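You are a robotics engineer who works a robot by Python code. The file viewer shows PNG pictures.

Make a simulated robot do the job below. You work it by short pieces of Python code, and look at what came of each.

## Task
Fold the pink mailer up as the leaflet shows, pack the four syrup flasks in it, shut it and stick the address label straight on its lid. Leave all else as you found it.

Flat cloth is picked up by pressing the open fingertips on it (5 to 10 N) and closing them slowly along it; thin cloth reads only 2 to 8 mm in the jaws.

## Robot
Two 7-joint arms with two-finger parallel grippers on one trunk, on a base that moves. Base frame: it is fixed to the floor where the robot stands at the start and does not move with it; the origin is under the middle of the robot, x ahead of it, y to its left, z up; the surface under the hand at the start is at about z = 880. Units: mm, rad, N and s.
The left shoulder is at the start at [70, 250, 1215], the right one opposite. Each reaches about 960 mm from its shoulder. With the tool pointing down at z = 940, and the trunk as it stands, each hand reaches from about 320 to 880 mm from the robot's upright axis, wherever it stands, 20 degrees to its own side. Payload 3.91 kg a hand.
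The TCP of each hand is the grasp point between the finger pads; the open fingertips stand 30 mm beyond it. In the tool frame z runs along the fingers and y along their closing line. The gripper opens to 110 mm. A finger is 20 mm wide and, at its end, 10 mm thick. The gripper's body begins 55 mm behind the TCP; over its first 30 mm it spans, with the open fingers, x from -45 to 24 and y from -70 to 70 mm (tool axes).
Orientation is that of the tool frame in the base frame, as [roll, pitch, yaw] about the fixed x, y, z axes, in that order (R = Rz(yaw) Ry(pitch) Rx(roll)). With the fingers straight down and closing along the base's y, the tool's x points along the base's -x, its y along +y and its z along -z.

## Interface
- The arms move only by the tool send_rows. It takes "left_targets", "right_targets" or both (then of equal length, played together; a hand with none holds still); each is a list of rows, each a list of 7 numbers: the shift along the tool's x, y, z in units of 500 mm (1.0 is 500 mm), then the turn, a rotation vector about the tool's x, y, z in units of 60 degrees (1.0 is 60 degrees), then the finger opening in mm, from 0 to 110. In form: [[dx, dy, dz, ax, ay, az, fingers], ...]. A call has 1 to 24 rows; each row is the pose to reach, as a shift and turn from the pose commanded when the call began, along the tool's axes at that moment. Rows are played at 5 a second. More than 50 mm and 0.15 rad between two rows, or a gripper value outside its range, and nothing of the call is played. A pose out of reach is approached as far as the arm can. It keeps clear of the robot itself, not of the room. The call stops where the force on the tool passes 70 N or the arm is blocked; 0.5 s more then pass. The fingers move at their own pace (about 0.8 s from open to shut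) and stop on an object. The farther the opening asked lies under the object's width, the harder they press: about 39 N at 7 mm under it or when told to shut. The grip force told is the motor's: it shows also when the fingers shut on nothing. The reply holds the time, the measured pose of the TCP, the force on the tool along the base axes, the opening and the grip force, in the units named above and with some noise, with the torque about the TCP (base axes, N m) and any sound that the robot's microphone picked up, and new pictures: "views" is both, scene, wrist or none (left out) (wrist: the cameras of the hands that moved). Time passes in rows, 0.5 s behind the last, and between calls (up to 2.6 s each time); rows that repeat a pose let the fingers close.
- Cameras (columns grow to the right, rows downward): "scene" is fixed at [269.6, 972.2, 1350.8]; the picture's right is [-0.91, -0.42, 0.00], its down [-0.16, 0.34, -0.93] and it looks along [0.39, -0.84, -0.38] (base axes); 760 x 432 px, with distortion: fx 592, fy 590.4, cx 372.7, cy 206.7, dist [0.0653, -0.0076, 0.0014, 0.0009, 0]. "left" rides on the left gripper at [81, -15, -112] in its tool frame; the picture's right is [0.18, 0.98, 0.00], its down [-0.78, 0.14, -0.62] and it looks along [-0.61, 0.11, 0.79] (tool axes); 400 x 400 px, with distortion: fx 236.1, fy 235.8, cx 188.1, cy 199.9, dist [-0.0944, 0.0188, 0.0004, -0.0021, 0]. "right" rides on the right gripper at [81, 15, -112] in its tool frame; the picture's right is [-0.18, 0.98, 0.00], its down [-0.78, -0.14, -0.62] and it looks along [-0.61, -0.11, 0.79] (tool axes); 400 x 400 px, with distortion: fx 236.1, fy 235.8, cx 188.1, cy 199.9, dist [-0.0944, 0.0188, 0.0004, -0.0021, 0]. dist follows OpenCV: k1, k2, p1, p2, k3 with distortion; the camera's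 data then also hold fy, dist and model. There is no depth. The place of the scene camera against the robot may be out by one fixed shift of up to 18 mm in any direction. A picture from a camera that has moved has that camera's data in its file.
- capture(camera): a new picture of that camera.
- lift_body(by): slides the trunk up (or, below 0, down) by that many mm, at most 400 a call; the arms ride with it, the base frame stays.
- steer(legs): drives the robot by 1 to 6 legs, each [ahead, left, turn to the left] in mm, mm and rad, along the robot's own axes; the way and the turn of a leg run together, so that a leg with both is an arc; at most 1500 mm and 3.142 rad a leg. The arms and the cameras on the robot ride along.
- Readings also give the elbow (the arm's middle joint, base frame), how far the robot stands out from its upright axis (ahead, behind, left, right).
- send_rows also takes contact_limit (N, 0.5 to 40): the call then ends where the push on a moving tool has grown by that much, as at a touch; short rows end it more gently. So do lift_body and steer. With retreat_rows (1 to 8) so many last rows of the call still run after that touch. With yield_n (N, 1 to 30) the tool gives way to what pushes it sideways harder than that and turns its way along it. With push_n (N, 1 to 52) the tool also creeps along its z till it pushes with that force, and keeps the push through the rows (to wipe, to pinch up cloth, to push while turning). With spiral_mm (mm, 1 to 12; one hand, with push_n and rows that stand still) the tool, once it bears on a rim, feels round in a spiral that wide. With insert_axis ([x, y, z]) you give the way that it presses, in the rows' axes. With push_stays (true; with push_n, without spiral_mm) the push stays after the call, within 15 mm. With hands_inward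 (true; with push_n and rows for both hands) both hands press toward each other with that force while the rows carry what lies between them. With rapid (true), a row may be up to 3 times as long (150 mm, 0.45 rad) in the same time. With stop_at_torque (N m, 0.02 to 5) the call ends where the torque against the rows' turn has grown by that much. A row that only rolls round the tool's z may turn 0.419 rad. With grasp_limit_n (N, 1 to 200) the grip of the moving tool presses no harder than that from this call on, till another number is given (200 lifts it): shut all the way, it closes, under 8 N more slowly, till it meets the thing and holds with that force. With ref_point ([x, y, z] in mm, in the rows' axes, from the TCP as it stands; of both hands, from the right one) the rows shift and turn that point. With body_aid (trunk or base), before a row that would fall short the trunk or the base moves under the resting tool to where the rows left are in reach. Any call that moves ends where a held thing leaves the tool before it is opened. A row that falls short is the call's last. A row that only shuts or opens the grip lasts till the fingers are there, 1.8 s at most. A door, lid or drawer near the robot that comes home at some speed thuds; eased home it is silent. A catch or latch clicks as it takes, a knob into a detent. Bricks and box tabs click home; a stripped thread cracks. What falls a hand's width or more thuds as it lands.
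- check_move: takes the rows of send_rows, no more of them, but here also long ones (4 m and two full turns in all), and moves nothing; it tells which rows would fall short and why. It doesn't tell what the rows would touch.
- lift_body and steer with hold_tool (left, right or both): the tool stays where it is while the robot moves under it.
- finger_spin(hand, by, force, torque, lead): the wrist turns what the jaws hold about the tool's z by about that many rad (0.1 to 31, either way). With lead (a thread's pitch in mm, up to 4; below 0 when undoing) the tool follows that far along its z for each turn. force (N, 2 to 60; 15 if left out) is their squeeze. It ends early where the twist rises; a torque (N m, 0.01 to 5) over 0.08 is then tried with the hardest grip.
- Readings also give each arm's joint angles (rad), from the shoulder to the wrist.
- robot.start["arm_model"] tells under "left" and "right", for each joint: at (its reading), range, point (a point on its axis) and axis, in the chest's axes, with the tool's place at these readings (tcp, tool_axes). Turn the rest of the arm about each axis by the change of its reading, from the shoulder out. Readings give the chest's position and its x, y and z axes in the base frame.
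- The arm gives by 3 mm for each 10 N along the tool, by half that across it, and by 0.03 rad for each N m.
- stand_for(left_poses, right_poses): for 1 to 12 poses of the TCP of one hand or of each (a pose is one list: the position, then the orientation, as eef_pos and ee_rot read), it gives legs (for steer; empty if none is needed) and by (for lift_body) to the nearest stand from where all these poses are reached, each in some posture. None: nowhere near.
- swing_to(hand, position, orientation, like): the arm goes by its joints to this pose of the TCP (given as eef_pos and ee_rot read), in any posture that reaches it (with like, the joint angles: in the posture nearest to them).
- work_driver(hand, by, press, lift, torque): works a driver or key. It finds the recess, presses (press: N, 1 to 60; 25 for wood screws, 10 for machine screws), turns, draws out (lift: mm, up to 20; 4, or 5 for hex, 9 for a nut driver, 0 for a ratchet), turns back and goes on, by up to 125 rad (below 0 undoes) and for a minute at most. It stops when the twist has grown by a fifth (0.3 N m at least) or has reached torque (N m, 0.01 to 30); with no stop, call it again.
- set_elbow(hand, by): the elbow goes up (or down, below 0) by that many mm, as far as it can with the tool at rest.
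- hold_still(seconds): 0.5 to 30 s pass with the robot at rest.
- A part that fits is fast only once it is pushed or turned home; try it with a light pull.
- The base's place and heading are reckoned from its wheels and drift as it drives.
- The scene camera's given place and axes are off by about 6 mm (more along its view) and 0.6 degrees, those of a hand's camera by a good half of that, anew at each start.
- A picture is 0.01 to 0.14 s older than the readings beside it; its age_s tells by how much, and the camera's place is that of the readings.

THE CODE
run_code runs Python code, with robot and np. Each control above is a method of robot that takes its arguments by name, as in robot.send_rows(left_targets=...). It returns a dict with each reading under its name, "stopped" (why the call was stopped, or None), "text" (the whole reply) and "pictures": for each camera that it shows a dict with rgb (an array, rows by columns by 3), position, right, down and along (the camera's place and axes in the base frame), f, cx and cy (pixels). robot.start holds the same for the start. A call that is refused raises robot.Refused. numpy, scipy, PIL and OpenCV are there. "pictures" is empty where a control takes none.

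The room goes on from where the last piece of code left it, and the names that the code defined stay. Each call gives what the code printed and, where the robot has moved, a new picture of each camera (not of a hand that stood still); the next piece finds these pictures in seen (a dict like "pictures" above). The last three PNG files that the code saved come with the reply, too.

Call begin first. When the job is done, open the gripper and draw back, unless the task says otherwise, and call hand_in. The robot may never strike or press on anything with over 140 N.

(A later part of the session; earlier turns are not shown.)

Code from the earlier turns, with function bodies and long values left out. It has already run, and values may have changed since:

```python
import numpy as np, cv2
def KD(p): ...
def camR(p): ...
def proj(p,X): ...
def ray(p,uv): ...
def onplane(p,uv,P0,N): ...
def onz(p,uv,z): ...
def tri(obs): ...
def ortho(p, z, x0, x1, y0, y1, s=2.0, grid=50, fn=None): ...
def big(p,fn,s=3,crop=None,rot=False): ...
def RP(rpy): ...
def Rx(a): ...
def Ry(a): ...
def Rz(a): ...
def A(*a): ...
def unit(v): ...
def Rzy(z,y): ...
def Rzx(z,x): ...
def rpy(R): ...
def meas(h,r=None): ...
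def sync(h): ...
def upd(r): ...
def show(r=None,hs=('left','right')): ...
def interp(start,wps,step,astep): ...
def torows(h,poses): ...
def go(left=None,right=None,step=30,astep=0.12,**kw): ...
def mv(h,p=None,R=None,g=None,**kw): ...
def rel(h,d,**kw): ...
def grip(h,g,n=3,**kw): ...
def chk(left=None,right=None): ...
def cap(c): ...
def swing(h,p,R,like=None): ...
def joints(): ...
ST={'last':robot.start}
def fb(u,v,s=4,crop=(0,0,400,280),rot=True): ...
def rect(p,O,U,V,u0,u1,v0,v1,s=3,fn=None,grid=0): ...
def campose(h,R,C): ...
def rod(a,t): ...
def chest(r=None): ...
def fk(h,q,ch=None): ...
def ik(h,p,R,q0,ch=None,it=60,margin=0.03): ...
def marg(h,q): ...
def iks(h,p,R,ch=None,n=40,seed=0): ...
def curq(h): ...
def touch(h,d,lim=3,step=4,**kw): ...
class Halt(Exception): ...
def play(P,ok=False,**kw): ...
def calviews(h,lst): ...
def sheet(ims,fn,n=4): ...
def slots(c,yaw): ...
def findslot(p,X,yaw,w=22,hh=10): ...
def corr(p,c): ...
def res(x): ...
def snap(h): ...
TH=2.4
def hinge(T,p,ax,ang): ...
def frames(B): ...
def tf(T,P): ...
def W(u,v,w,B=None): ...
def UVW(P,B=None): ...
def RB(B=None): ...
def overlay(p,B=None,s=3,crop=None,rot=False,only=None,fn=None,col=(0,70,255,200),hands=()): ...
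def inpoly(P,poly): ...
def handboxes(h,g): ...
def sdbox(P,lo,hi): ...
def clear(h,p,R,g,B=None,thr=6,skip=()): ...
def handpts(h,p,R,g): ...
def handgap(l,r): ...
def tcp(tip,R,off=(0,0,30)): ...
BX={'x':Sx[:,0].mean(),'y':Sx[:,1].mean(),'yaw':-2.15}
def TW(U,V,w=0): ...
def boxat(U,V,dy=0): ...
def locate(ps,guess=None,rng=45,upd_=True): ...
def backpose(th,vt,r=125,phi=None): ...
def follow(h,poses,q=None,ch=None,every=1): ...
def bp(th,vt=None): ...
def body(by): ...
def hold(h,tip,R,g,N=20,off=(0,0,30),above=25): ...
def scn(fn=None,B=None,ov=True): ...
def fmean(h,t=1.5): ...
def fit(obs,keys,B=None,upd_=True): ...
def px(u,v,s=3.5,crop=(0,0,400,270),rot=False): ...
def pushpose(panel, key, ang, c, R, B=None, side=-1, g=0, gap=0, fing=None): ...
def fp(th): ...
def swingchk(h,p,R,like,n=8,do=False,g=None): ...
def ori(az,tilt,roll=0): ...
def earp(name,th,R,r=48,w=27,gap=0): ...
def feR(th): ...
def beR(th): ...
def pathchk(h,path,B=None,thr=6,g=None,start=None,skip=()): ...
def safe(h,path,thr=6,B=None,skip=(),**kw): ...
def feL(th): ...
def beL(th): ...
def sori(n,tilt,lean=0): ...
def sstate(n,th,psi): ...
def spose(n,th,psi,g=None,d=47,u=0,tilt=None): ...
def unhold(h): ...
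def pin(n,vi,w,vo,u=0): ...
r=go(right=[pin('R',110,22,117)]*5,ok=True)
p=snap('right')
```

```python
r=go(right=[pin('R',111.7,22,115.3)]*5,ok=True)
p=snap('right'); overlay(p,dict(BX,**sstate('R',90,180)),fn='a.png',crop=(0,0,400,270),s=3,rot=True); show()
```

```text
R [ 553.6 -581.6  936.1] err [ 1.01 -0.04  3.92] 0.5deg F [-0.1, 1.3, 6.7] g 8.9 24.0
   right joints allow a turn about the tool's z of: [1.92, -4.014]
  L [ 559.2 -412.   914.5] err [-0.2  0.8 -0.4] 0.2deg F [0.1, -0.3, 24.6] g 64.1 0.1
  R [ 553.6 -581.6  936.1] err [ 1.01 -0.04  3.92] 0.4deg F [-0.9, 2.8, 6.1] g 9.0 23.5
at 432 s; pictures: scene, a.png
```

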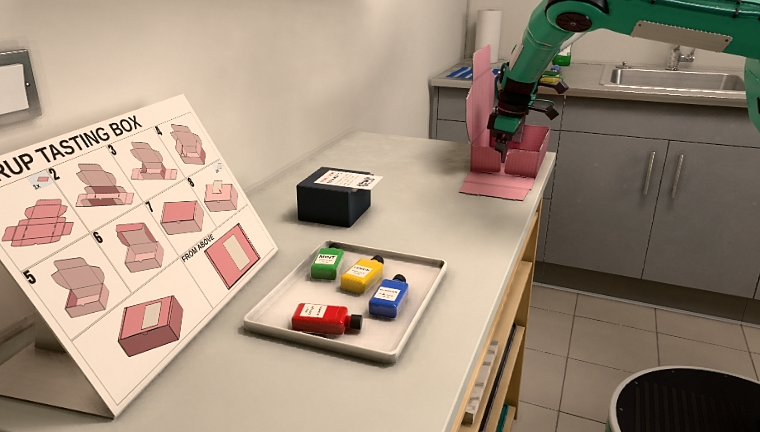

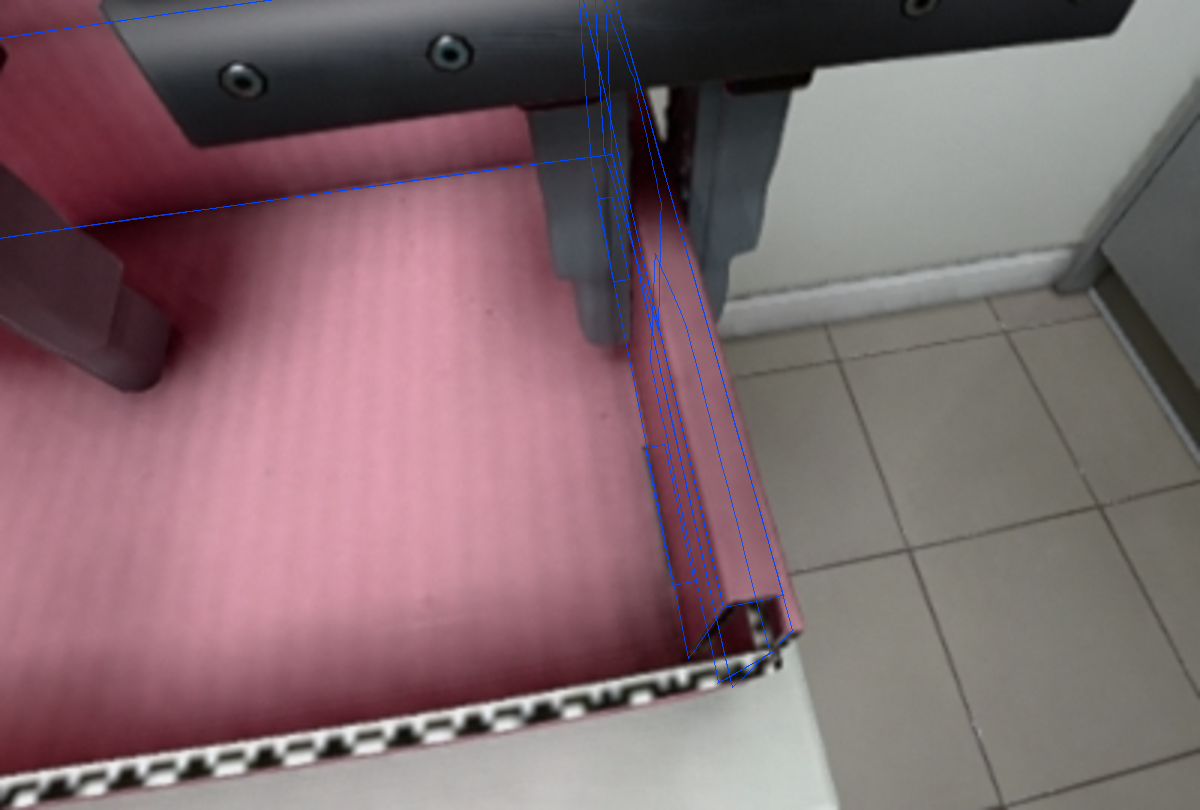

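```python
r=go(right=[pin('R',100,25,122)]*5,ok=True); print(r['text'][-300:])
p=snap('right'); overlay(p,dict(BX,**sstate('R',90,180)),fn='a.png',crop=(0,0,400,270),s=3,rot=True); big(p,'b.png',8,(110,30,270,210),rot=True); show()
```

```text
R [ 551.6 -578.5  935.2] err [-0.85  0.56  0.02] 0.3deg F [-0.3, -0.2, 0.6] g 22.7 0.0
   right joints allow a turn about the tool's z of: [1.92, -4.014]
 about the tool's z of: [1.92, -4.014]
trunk travel left (down, up): [-657.0, 283.0]
robot x, y, heading: [-63.8, -437.4, 0.042]
stands out: [658.0, 290.0, 370.0, 540.0]
chest position: [-58.3, -439.8, 1221.5]
chest axes: [[0.9992, 0.0397, -0.0022], [-0.0397, 0.9992, 0.0007], [0.0023, -0.0006, 1.0]]
  L [ 559.2 -412.   914.5] err [-0.2  0.8 -0.4] 0.1deg F [-0.1, 0.6, 24.3] g 64.1 0.0
  R [ 551.7 -578.5  935.2] err [-0.75  0.56  0.02] 0.3deg F [0.2, 0.5, -0.5] g 22.7 0.1
at 434 s; pictures: scene, right, a.png, b.png
```

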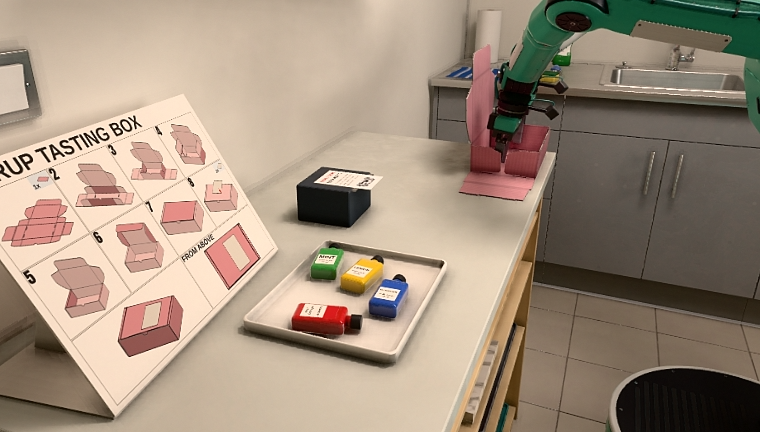

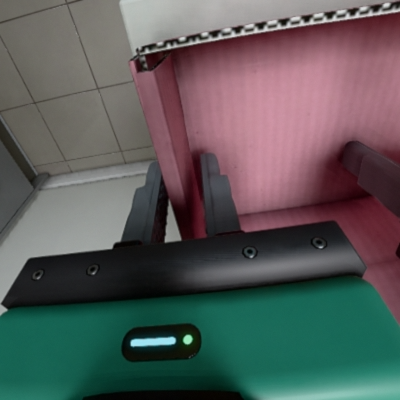

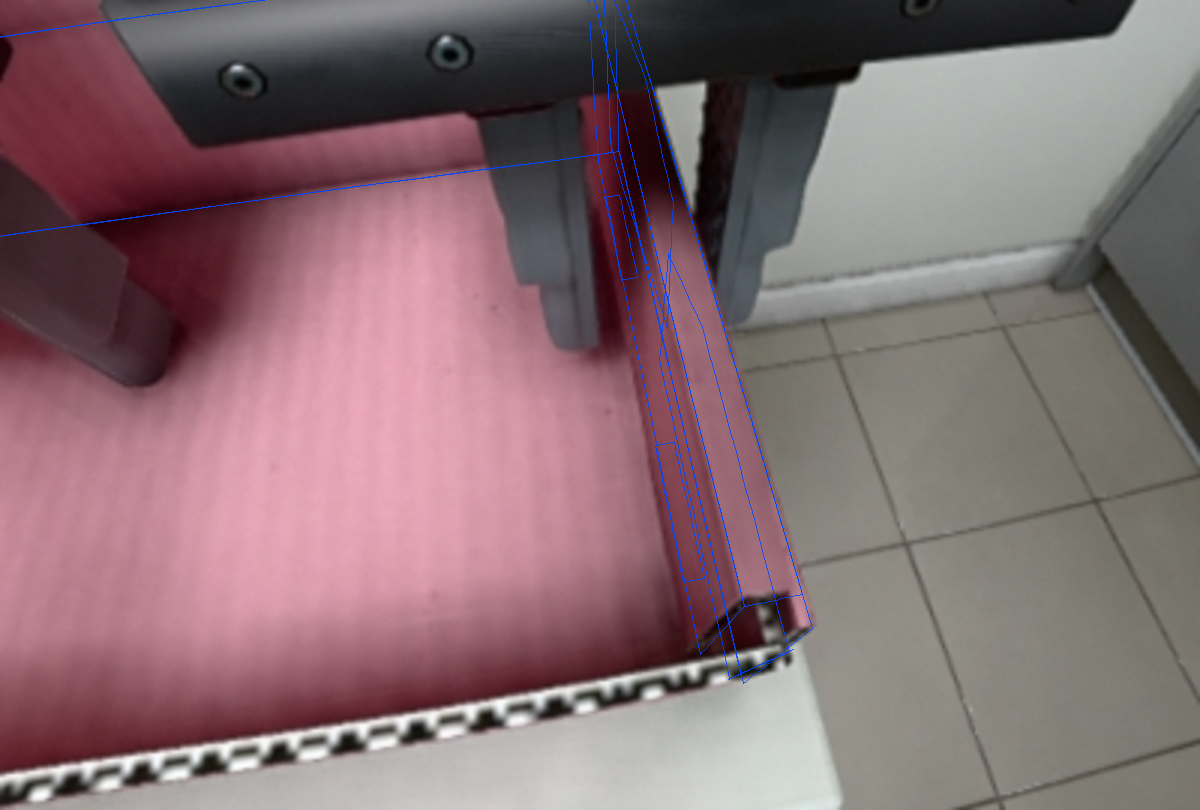

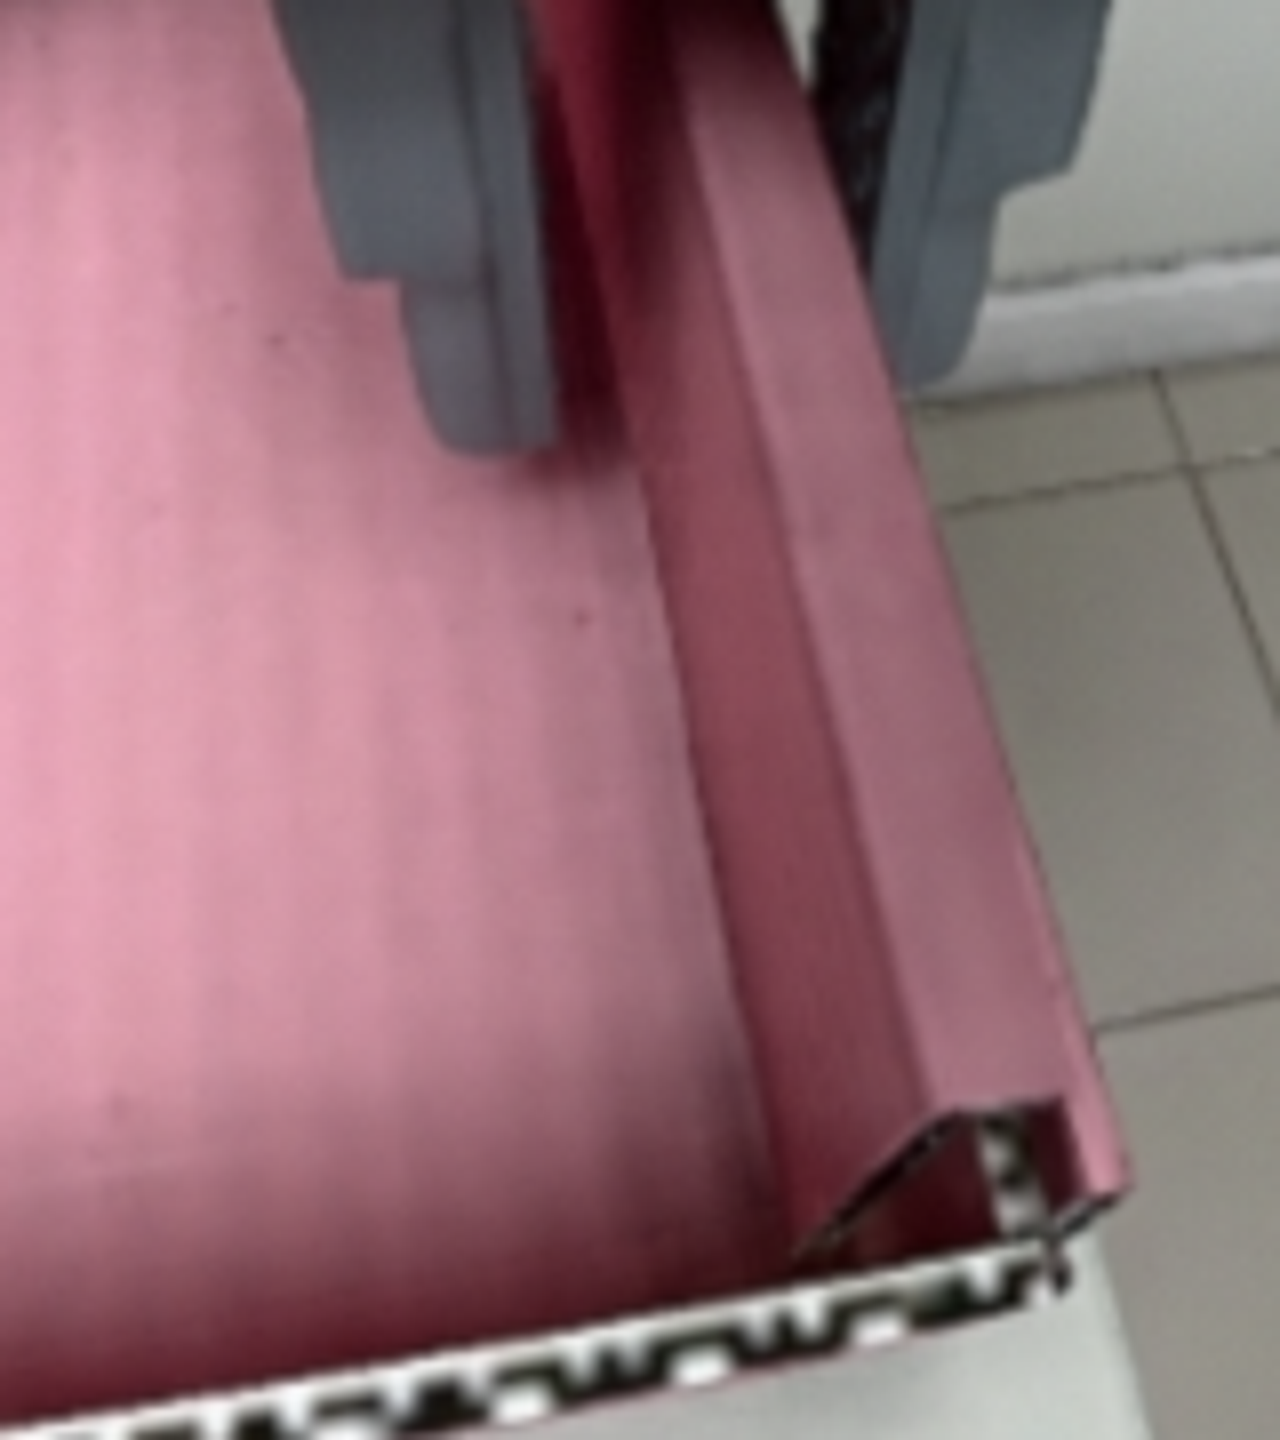

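```python
BX.update(sideR=90,stripR=90,inR=90,feR=90,beR=90,back=86,front=87)
go(right=[pin('R',98,100,126)],quiet=True); sync('right')
safe('right',[(W(-20,-260,170),sori('R',10,5),30)])
unhold('left')
safe('left',[(W(0,50,125),ori(0,8),64),(W(-20,20,135),ori(-45,5),80),(W(-10,-20,90),ori(-90,14),100)],skip=('base',),thr=4)
p=snap('left'); overlay(p,fn='a.png',crop=(0,0,400,270),s=3.5,rot=True,only=['base','inR','stripR','front','back'])
I=rect(p,W(0,-107,0),RB()@A(-1,0,0),A(0,0,1),-90,90,-20,85,8,fn='b.png')
```

```text
L [ 561.1 -413.7  936.6] err [  1.7  -0.9 -13.3] 0.4deg F [-0.3, -0.2, 0.0] g 64.4 0.0
   left joints allow a turn about the tool's z of: [4.189, -1.92]
at 441 s; pictures: scene, right, left, a.png, b.png
```

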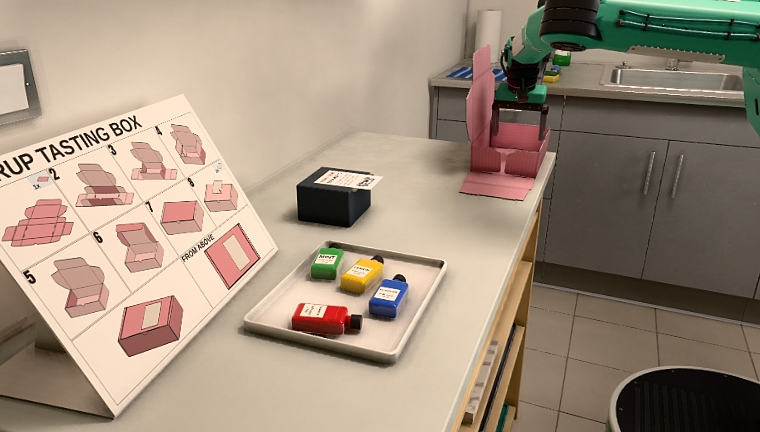

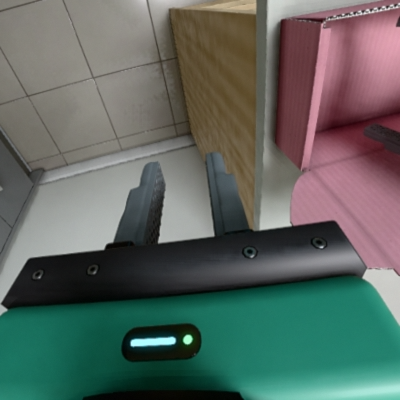

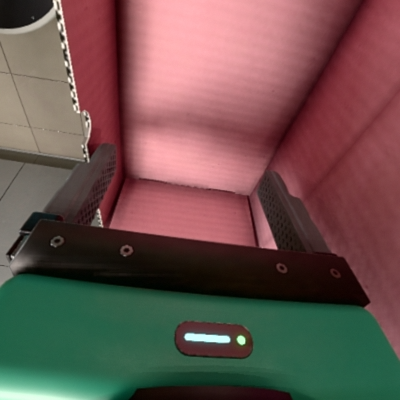

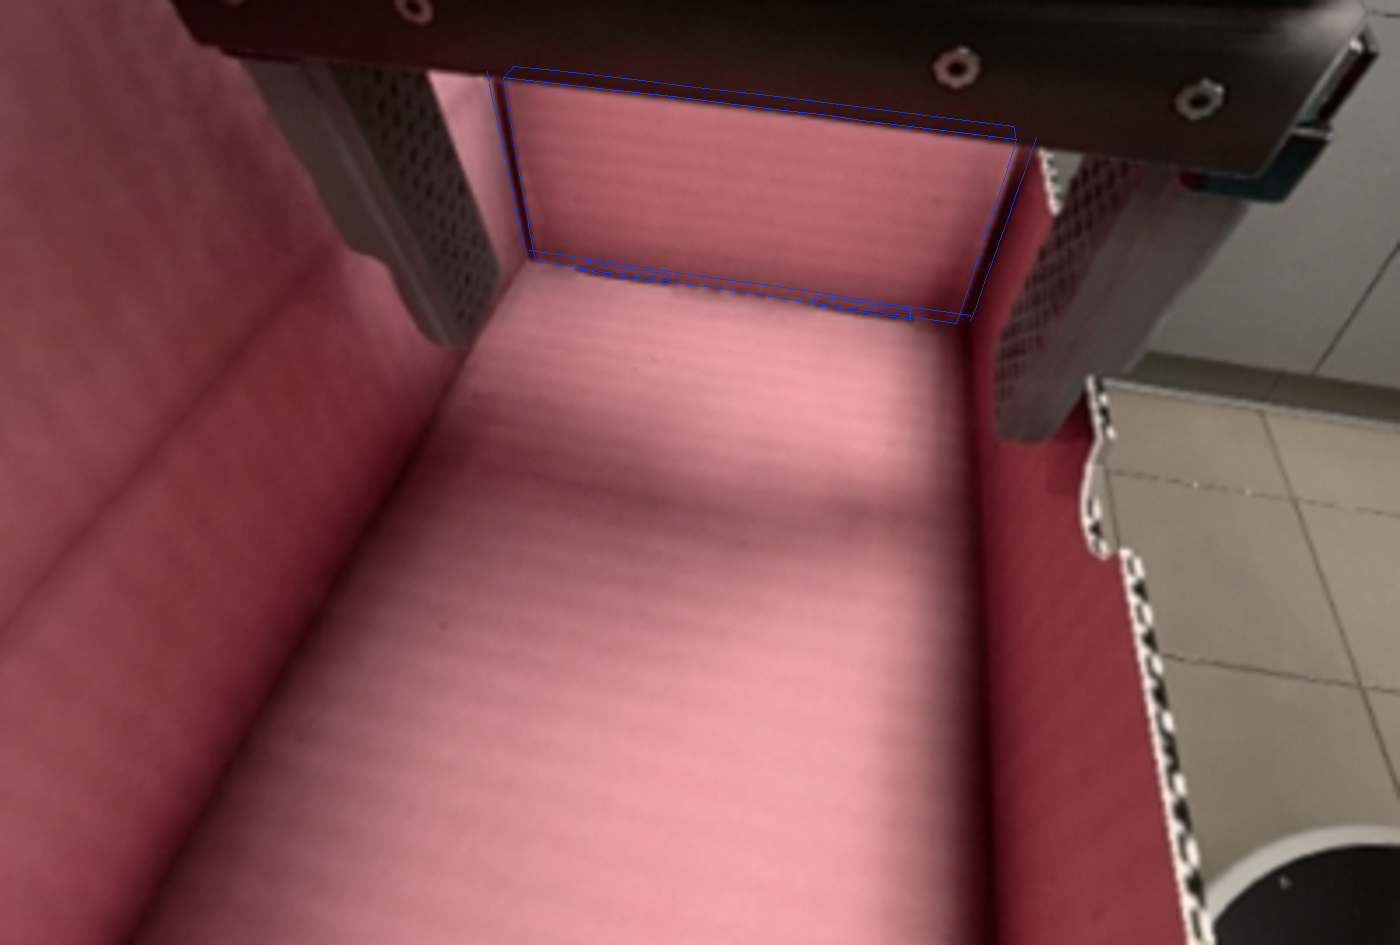

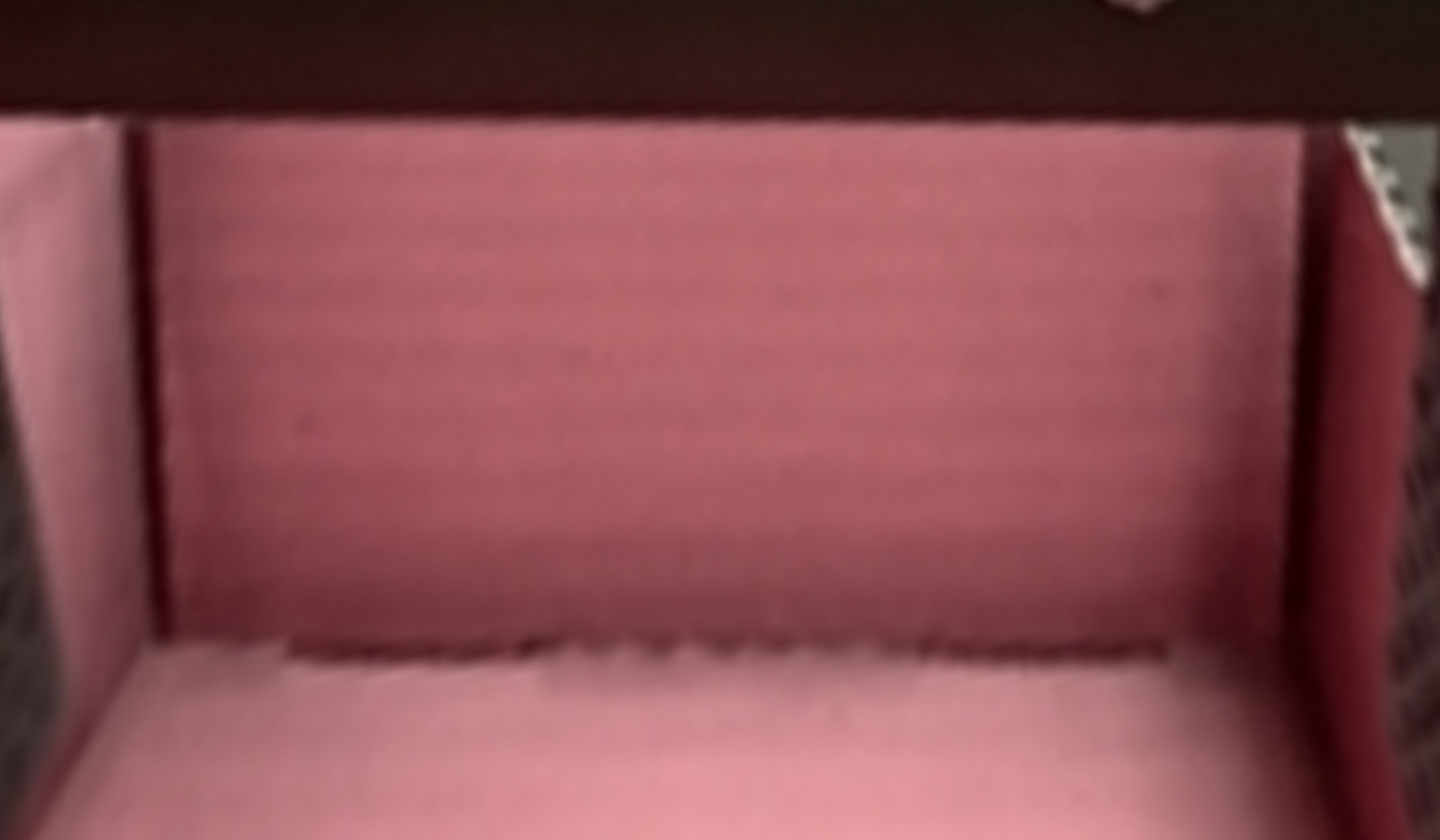

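```python
safe('left',[(W(-10,35,105),ori(-90,22),100)])
R_=sori('R',0,2)
safe('right',[(W(0,-140,140),R_,0),(W(0,-108,112),R_,0)])
r=touch('right',(0,0,-16),lim=3,step=2); print(UVW(meas('right')[0]))
p1=snap('left')
for N in(8,16):
    r=go(right=[(None,None,None)]*6,push_n=N); print(UVW(meas('right')[0]))
p2=snap('left')
rel('right',(0,0,20),ok=True,quiet=True); sync('right')
p3=snap('left')
sheet([rect(p,W(0,-107,0),RB()@A(-1,0,0),A(0,0,1),-90,90,-10,40,8) for p in(p1,p2,p3)],'b.png',1)
```

```text
R [ 555.9 -573.   982.9] err [-0.3  0.   4.7] 0.0deg F [0.7, 0.5, 1.0] g 0.1 30.4
  STOP stopped in row 7 (right hand): the force on the tool changed by as much as was asked; the commanded pose now lies on the row's line, as far along as the tool got
   right joints allow a turn about the tool's z of: [1.92, -4.014] | stopped in row 7 (right hand): the force on the tool changed by as much as was asked; the commanded pose now lies on the row's line, as far along as the tool got
[   2.75 -105.15  102.7 ]
  R [ 556.2 -573.   982.3] err [ 0.3  0.  -0.6] 0.2deg F [0.0, -0.5, 7.8] g 0.1 30.1
   right joints allow a turn about the tool's z of: [1.92, -4.014]
[   3.05 -105.17  102.1 ]
  R [ 555.1 -572.8  981.4] err [-1.1  0.2 -0.9] 0.1deg F [-1.0, -0.7, 14.3] g 0.1 30.5
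   right joints allow a turn about the tool's z of: [1.92, -4.014]
[   1.97 -104.9   101.2 ]
at 452 s; pictures: scene, right, left, b.png
```

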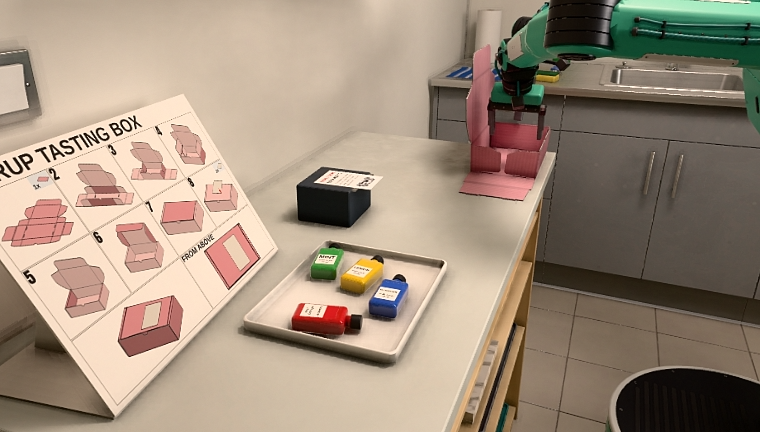

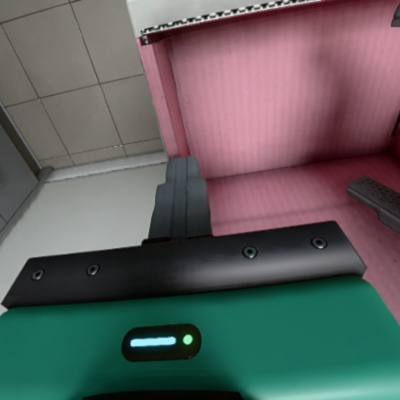

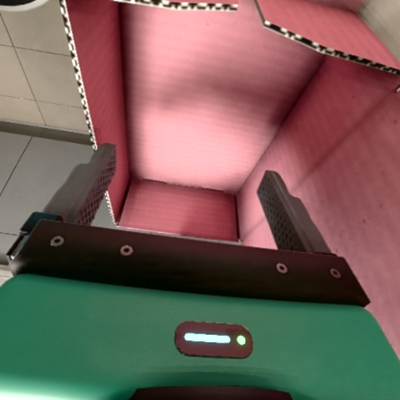

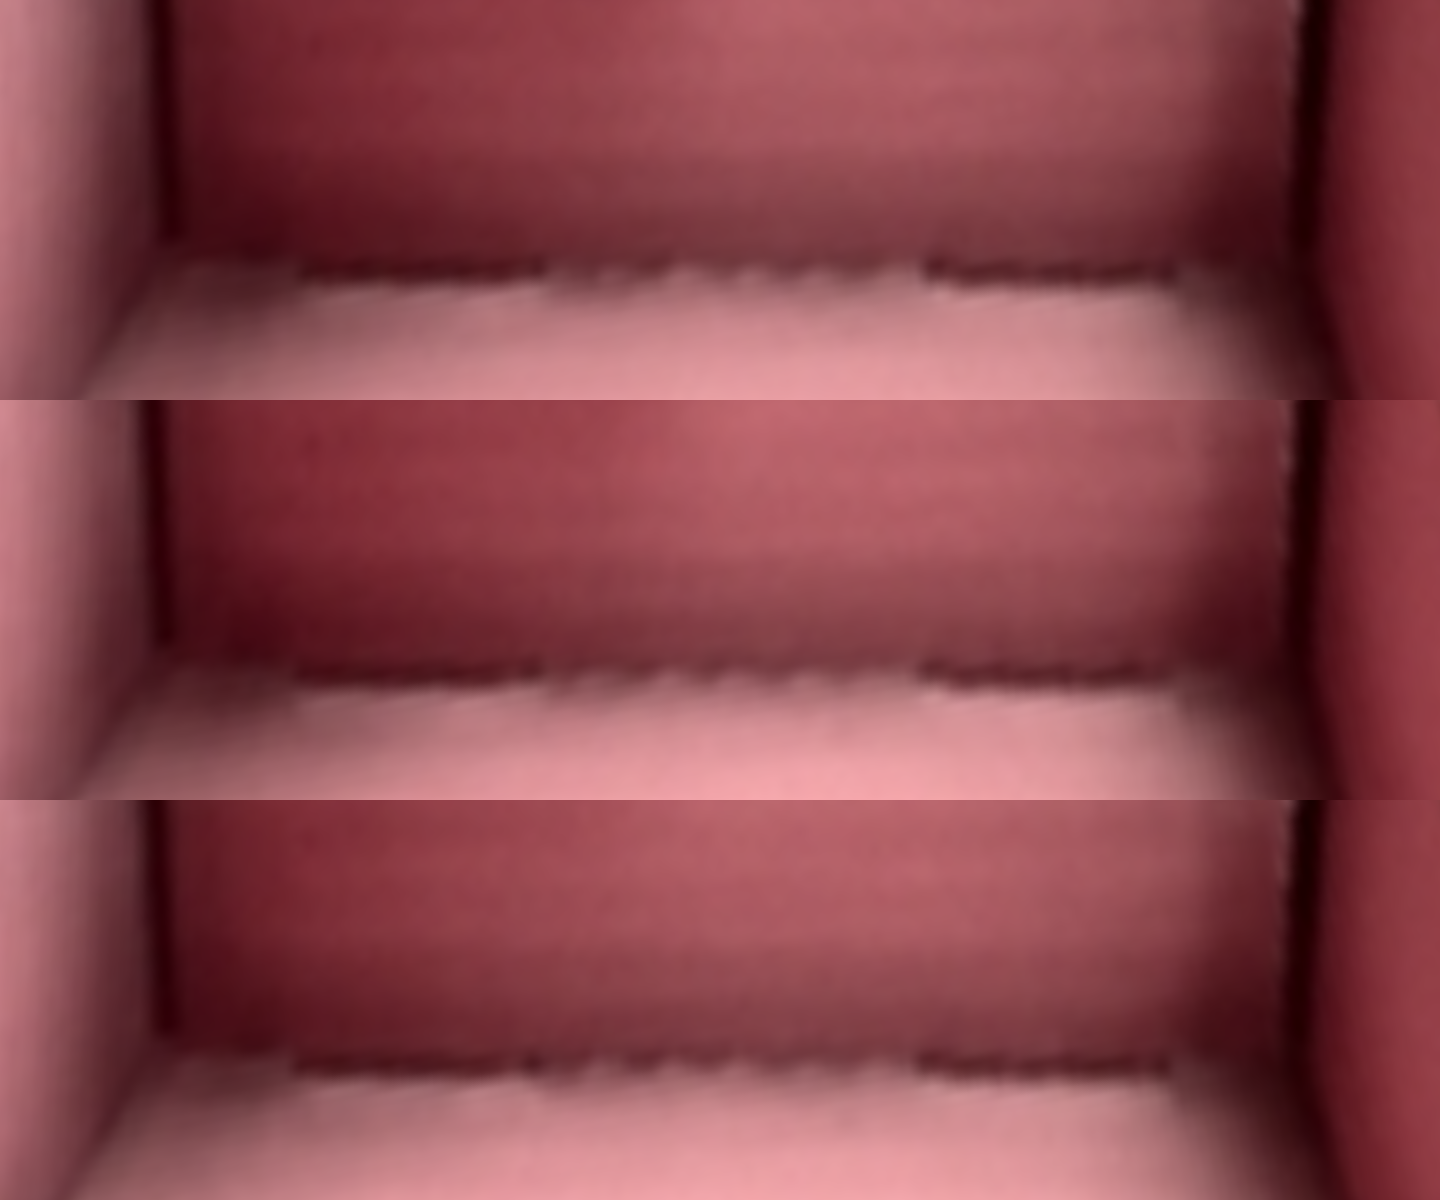

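```python
print([k for k in ST['last']])
print({k:v for k,v in ST['last'].items() if 'sound' in k or 'hear' in k})
```

```text
['stopped', 'text', 'time_s', 'left_eef_pos', 'left_ee_rot', 'left_ft_force', 'left_moment', 'left_grip_width', 'left_finger_force', 'left_joint angles', 'left_elbow', 'right_eef_pos', 'right_ee_rot', 'right_ft_force', 'right_moment', 'right_grip_width', 'right_finger_force', 'right_joint angles', 'right_elbow', 'trunk travel left (down, up)', 'robot x, y, heading', 'stands out', 'chest position', 'chest axes', 'pictures', 'arm_model', "left joints allow a turn about the tool's z of", 'left hand out of reach, approached as far as the arm can', "right joints allow a turn about the tool's z of", 'left_mean force', 'right_mean force', 'right hand out of reach, approached as far as the arm can', 'stopped in row 8 (right hand)', 'stopped in row 4 (left hand)', 'stopped in row 3 (left hand)', 'left_still pressing with', 'stopped in row 5 (left hand)', 'stopped in row 5 (right hand)', 'right_still pressing with', 'stopped in row 3 (right hand)', 'stopped in row 7 (right hand)']
{}
at 452 s; pictures: none, as the robot has not moved
```

```python
Rh=ori(-90,18)
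print(clear('left',tcp(W(-5,25,TH),Rh,(10,0,30)),Rh,80,thr=10))
safe('left',[(W(-5,35,80),Rh,80)])
r=hold('left',W(-5,25,TH),Rh,80,N=28,off=(10,0,30),above=20)
R_=sori('R',-10,0)
def foot(n,v,w=9,u=0,g=40):
    s_=1 if n=='L' else -1; R_=sori(n,-10,0)
    return tcp(W(u,s_*v,w),R_,(0,-s_*g/2,30)),R_,g
a=foot('R',100); print(clear('right',*a,thr=10),handgap((*meas('left'),80),a))
safe('right',[(a[0]+A(0,0,85),R_,40),a],thr=3)
p1=snap('right')
r=go(right=[foot('R',116)],step=1,contact_limit=12); print(UVW(meas('right')[0]+meas('right')[1]@A(0,20,30)))
p2=snap('right'); show()
sheet([big(p,None,5,(110,30,270,210),rot=True) for p in(p1,p2)],'a.png',2)
```

```text
['base/tip- 0']
  L [ 540.3 -445.6  915.1] err [-0.33 -1.84  6.88] 0.2deg F [0.2, -0.1, 0.2] g 80.2 0.0
  STOP stopped in row 5 (left hand): the force on the tool changed by as much as was asked; the commanded pose now lies on the row's line, as far along as the tool got
   left joints allow a turn about the tool's z of: [2.618, -3.84] | stopped in row 5 (left hand): the force on the tool changed by as much as was asked; the commanded pose now lies on the row's line, as far along as the tool got
  L [ 540.4 -445.5  914.6] err [ 0.1  0.1 -0.5] 0.4deg F [-2.5, 2.0, 29.2] g 80.3 0.2
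   left joints allow a turn about the tool's z of: [2.618, -3.84]
['base/tip+ 5', 'inR/tip+ 7'] (45, 'body')
  R [ 553.7 -592.7  921.4] err [-0.92  5.76 -0.82] 0.4deg F [0.7, 2.9, -0.3] g 40.5 2.1
  STOP stopped in row 18 (right hand): the force on the tool changed by as much as was asked; the commanded pose now lies on the row's line, as far along as the tool got
   right joints allow a turn about the tool's z of: [1.92, -4.014] | stopped in row 18 (right hand): the force on the tool changed by as much as was asked; the commanded pose now lies on the row's line, as far along as the tool got
[  -0.64 -109.97    8.28]
  L [ 540.5 -445.3  915.6] err [0.1 0.2 1. ] 0.2deg F [-1.9, -2.1, 27.0] g 80.4 0.1
  R [ 553.7 -592.7  921.4] err [0. 0. 0.] 0.0deg F [1.3, 3.4, -0.1] g 40.5 1.8
at 465 s; pictures: scene, right, left, a.png
```

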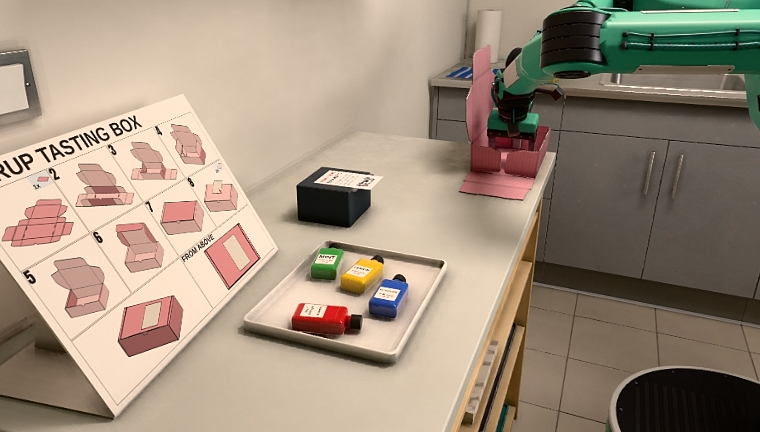

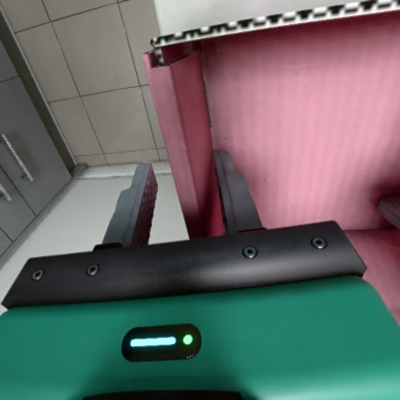

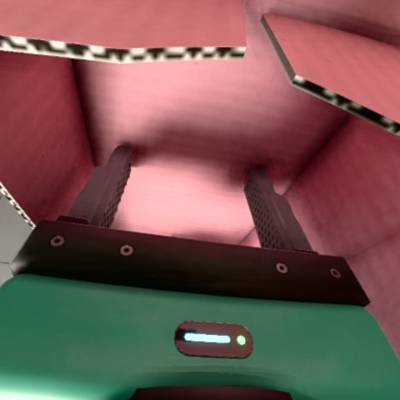

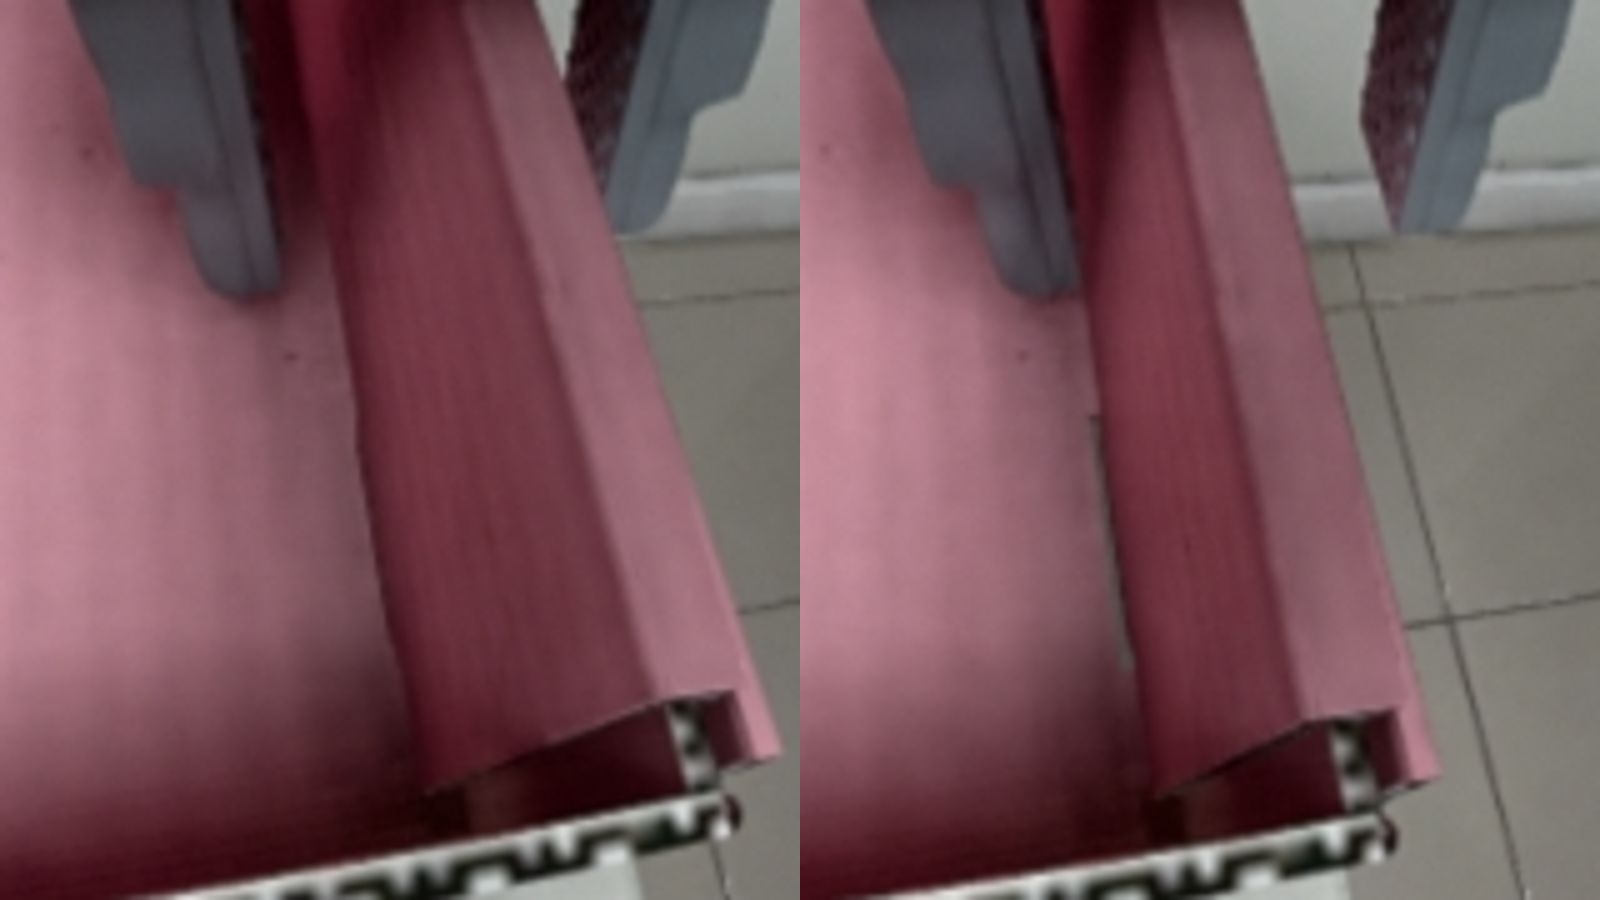

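```python
go(right=[foot('R',100),(pin('R',100,25,125))],quiet=True,step=5); sync('right')
unhold('left')
safe('left',[(W(-5,35,130),None,64),(W(-60,230,170),ori(-30,10),0)],skip=('base',),thr=4)
p=snap('right'); I1=big(p,None,5,(110,30,270,210),rot=True)
Rp=sori('R',0,0)
go(right=[(W(0,-112.5,55),Rp,25)],quiet=True); sync('right')
go(right=[(W(0,-112.5,55),Rp,25)],quiet=True)
r=go(right=[(None,None,0)]*6,grasp_limit_n=15,ok=True)
B3=boxat(68,192,14)
pm,Rm=meas('right'); loc=UVW(pm); Rl_=RB().T@Rm; sync('right'); print(loc)
r=go(right=[(W(*loc,B3)+A(0,0,0.5),RB(B3)@Rl_,None,18)])
BX.update(B3)
r=go(right=[(None,None,30)]*4,grasp_limit_n=200,quiet=True); sync('right')
safe('right',[(W(0,-112,125),None,30),(W(-20,-20,150),ori(0,0),110)],thr=3)
p=snap('right'); locate([p],rng=15); overlay(p,fn='b.png',crop=(0,0,400,270),s=3.5,rot=True); I1.save('a.png')
```

```text
L [ 541.  -443.4  934.1] err [  0.6   2.1 -15.5] 0.5deg F [1.0, 0.1, -0.1] g 80.5 0.1
   left joints allow a turn about the tool's z of: [2.618, -3.84]
  R [ 553.1 -579.2  933.4] err [-0.48  1.3  -1.8 ] 0.3deg F [0.3, -0.5, -0.1] g 8.8 18.3
   right joints allow a turn about the tool's z of: [1.92, -4.014]
[  -0.4  -111.18   53.2 ]
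  R [ 545.4 -516.7  934.1] err [-0.43  0.31  0.2 ] 0.5deg F [1.1, -0.8, -0.8] g 8.8 17.9
   right joints allow a turn about the tool's z of: [2.094, -3.84]
slots [1] res [0.] shift [-1.92  1.32] 0 -> 512.5 -409.5 yaw 16.45 table UV [ 65.82 192.82]
at 483 s; pictures: scene, right, left, b.png, a.png
```

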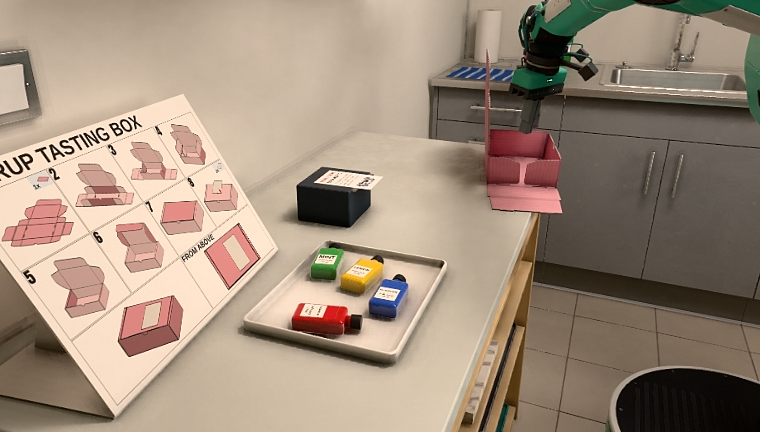

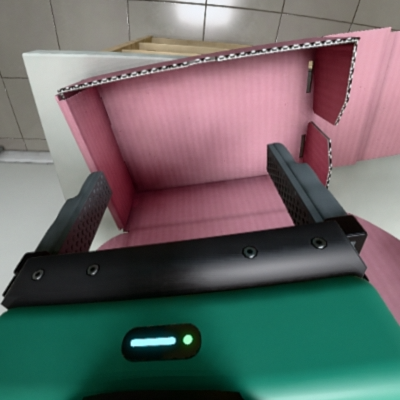

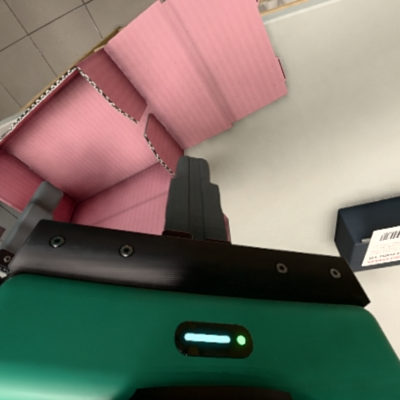

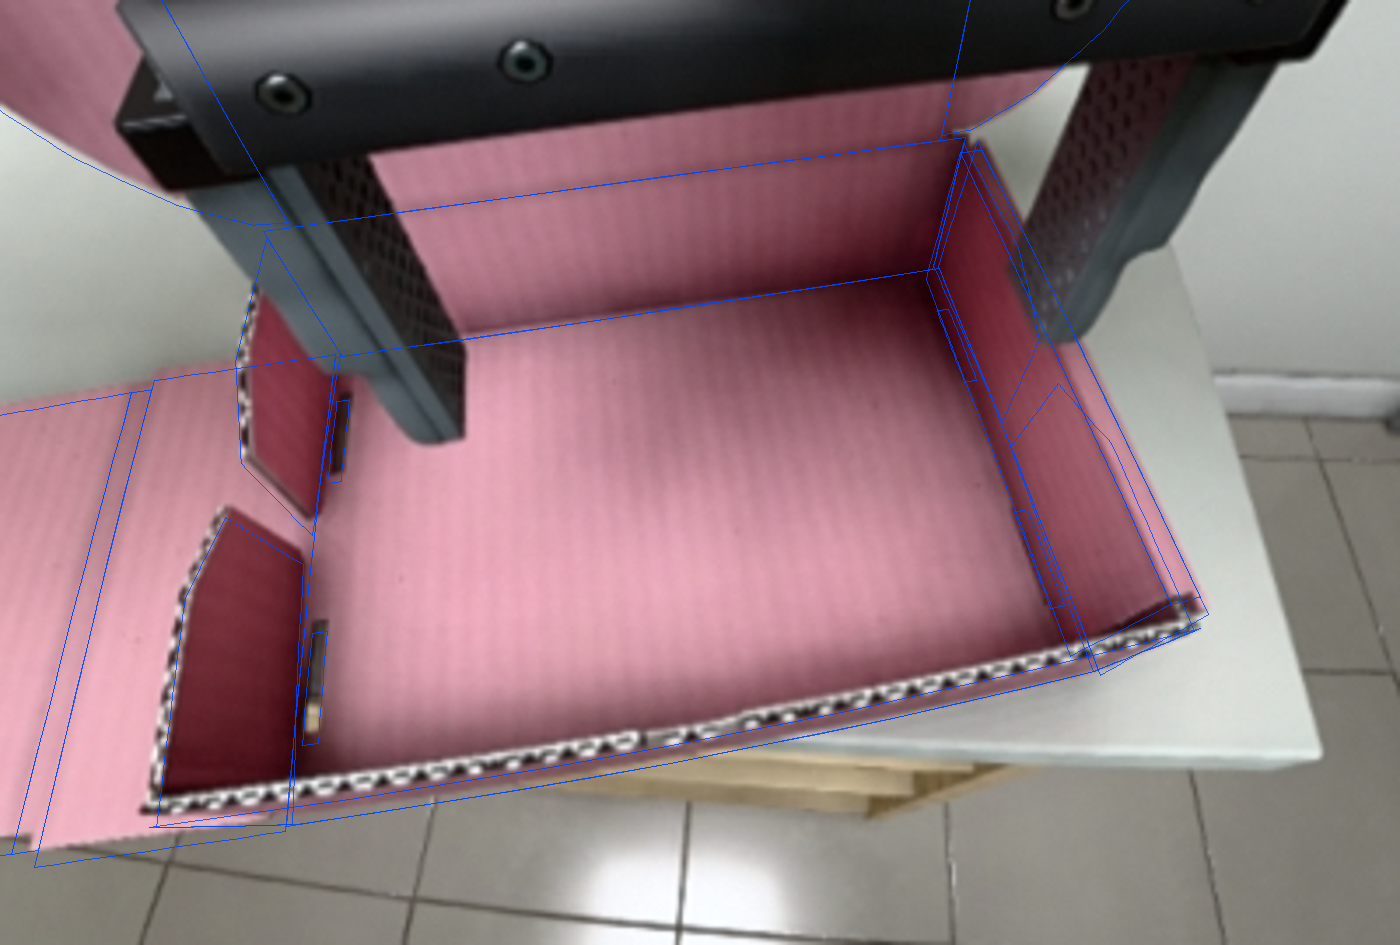

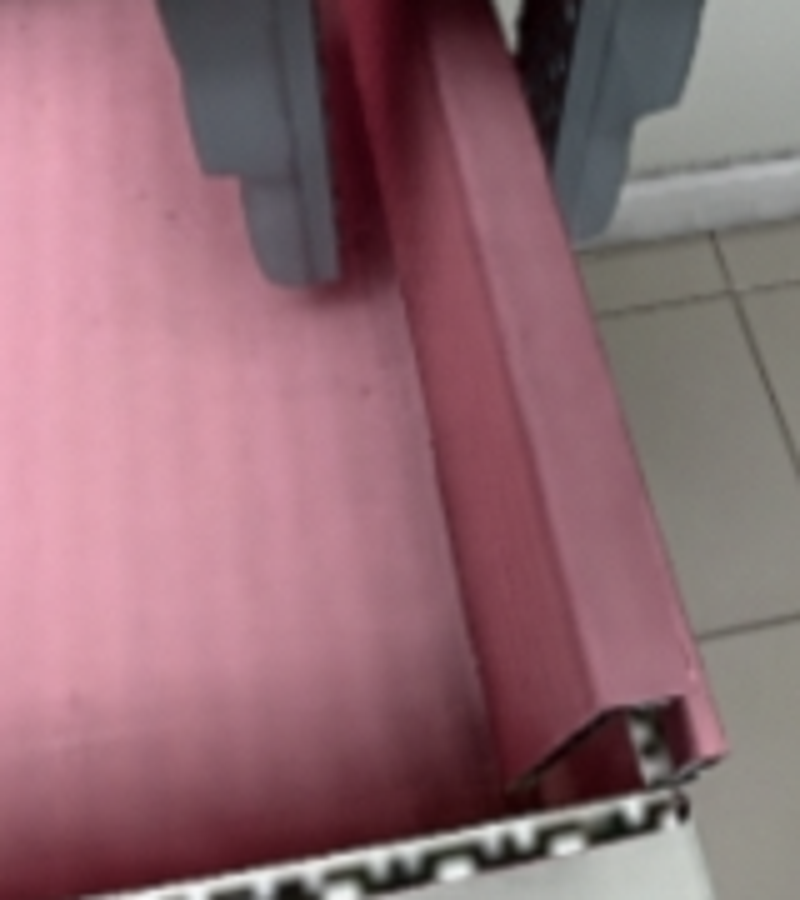

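```python
q_=lambda u,v:px(u,v,rot=True)
fit([(p,'base',(39.7,110.6,1.2),q_(339,436)),(p,'base',(-39.7,110.6,1.2),q_(316,678)),(p,'sideL',(-76,185,1.2),q_(33,850)),(p,'base',(-55,-108.3,1.2),q_(1045,602)),
     (p,'front',(-142.7,113.3),q_(145,808)),(p,'front',(-142.7,-113.3),q_(1192,622)),(p,'back',(142.7,-113.3),q_(966,133))],['x','y','yaw','front','back'])
overlay(p,fn='b.png',crop=(0,0,400,270),s=3.5,rot=True)
def uL(th): return float(np.interp(th,[12,60],[-46,0]))
def sL(th,psi=0): return spose('L',th,psi,u=uL(th))
HR=(tcp(W(10,-52,TH),ori(0,8),(10,0,30)),ori(0,8),60)
print(clear('right',*HR,thr=15))
for th,psi in((-12,0),(0,0),(10,0),(20,0),(45,0),(70,0),(90,0),(90,30),(90,70),(90,90)):
    a=sL(th,psi); print(th,psi,UVW(a[0]),a[2],clear('left',*a,dict(BX,**sstate('L',max(th,0),psi)),thr=20),handgap(a,HR))
q=follow('left',[(W(-46,310,70),sori('L',55,12))]+[sL(th,psi)[:2] for th,psi in((-12,0),(20,0),(45,0),(90,0),(90,50),(90,90))])
```

```text
{'x': 514.6, 'y': -408.5, 'yaw': 16.0, 'front': 87.3, 'back': 85.7} res [-0.11  1.06  0.72  0.66  0.4  -0.54 -0.35 -0.51 -0.68 -0.13 -0.2   0.12  0.54 -0.3 ]
['base/tip+ 0', 'stripR/car- 10', 'inR/car- 10']
-12 0 [-52.24 258.86 -16.98] 0.0 ['inL/fin- -1'] (249, 'fin+')
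0 0 [-52.24 263.54   7.45] 0.0 ['inL/tip- -5'] (247, 'body')
10 0 [-52.01 263.2   29.21] 0.0 ['inL/tip- -5'] (241, 'body')
20 0 [-44.11 259.18  50.85] 0.0 ['inL/tip- -6'] (231, 'body')
45 0 [-19.58 233.51 100.04] 0.0 ['inL/tip- 0'] (200, 'body')
70 0 [ -4.64 187.38 136.47] 0.0 ['inL/tip- 0'] (156, 'body')
90 0 [ -4.18 141.41 150.43] 0.0 ['inL/tip- 1'] (113, 'body')
90 30 [ -3.14 116.26 145.95] 18.18181818181818 ['inL/tip- 0'] (86, 'body')
90 70 [ -2.09 118.49 125.13] 90.9090909090909 ['inL/tip- 1'] (55, 'body')
90 90 [ -2.09 117.93 106.43] 100.0 ['inL/tip- 0'] (49, 'body')
0 OK  [ 1.57  1.47 -2.12  2.15  2.27 -0.31  0.23] m 0.36 [  43.28  213.71 1225.06]
1 OK  [ 1.23  1.26 -1.98  2.05  2.42 -0.09  0.01] m 0.44 [ 117.24  195.11 1180.49]
2 OK  [ 1.85  1.22 -2.5   2.15  2.32 -0.09  0.29] m 0.06 [ 133.53  193.02 1260.82]
3 OK  [ 2.03  1.12 -2.53  2.15  1.96 -0.18  0.81] m 0.04 [ 160.35  177.56 1301.38]
4 OK  [ 2.23  0.64 -2.54  2.1   1.76 -0.35  1.45] m 0.03 [ 263.38   54.65 1422.93]
5 OK  [ 2.21  0.34 -2.47  1.93  1.96 -0.73  1.43] m 0.09 [ 313.49  -50.13 1449.07]
6 OK  [ 2.16  0.28 -2.51  1.89  1.95 -0.75  1.44] m 0.06 [ 330.66  -73.94 1436.65]
at 483 s; pictures: b.png
```

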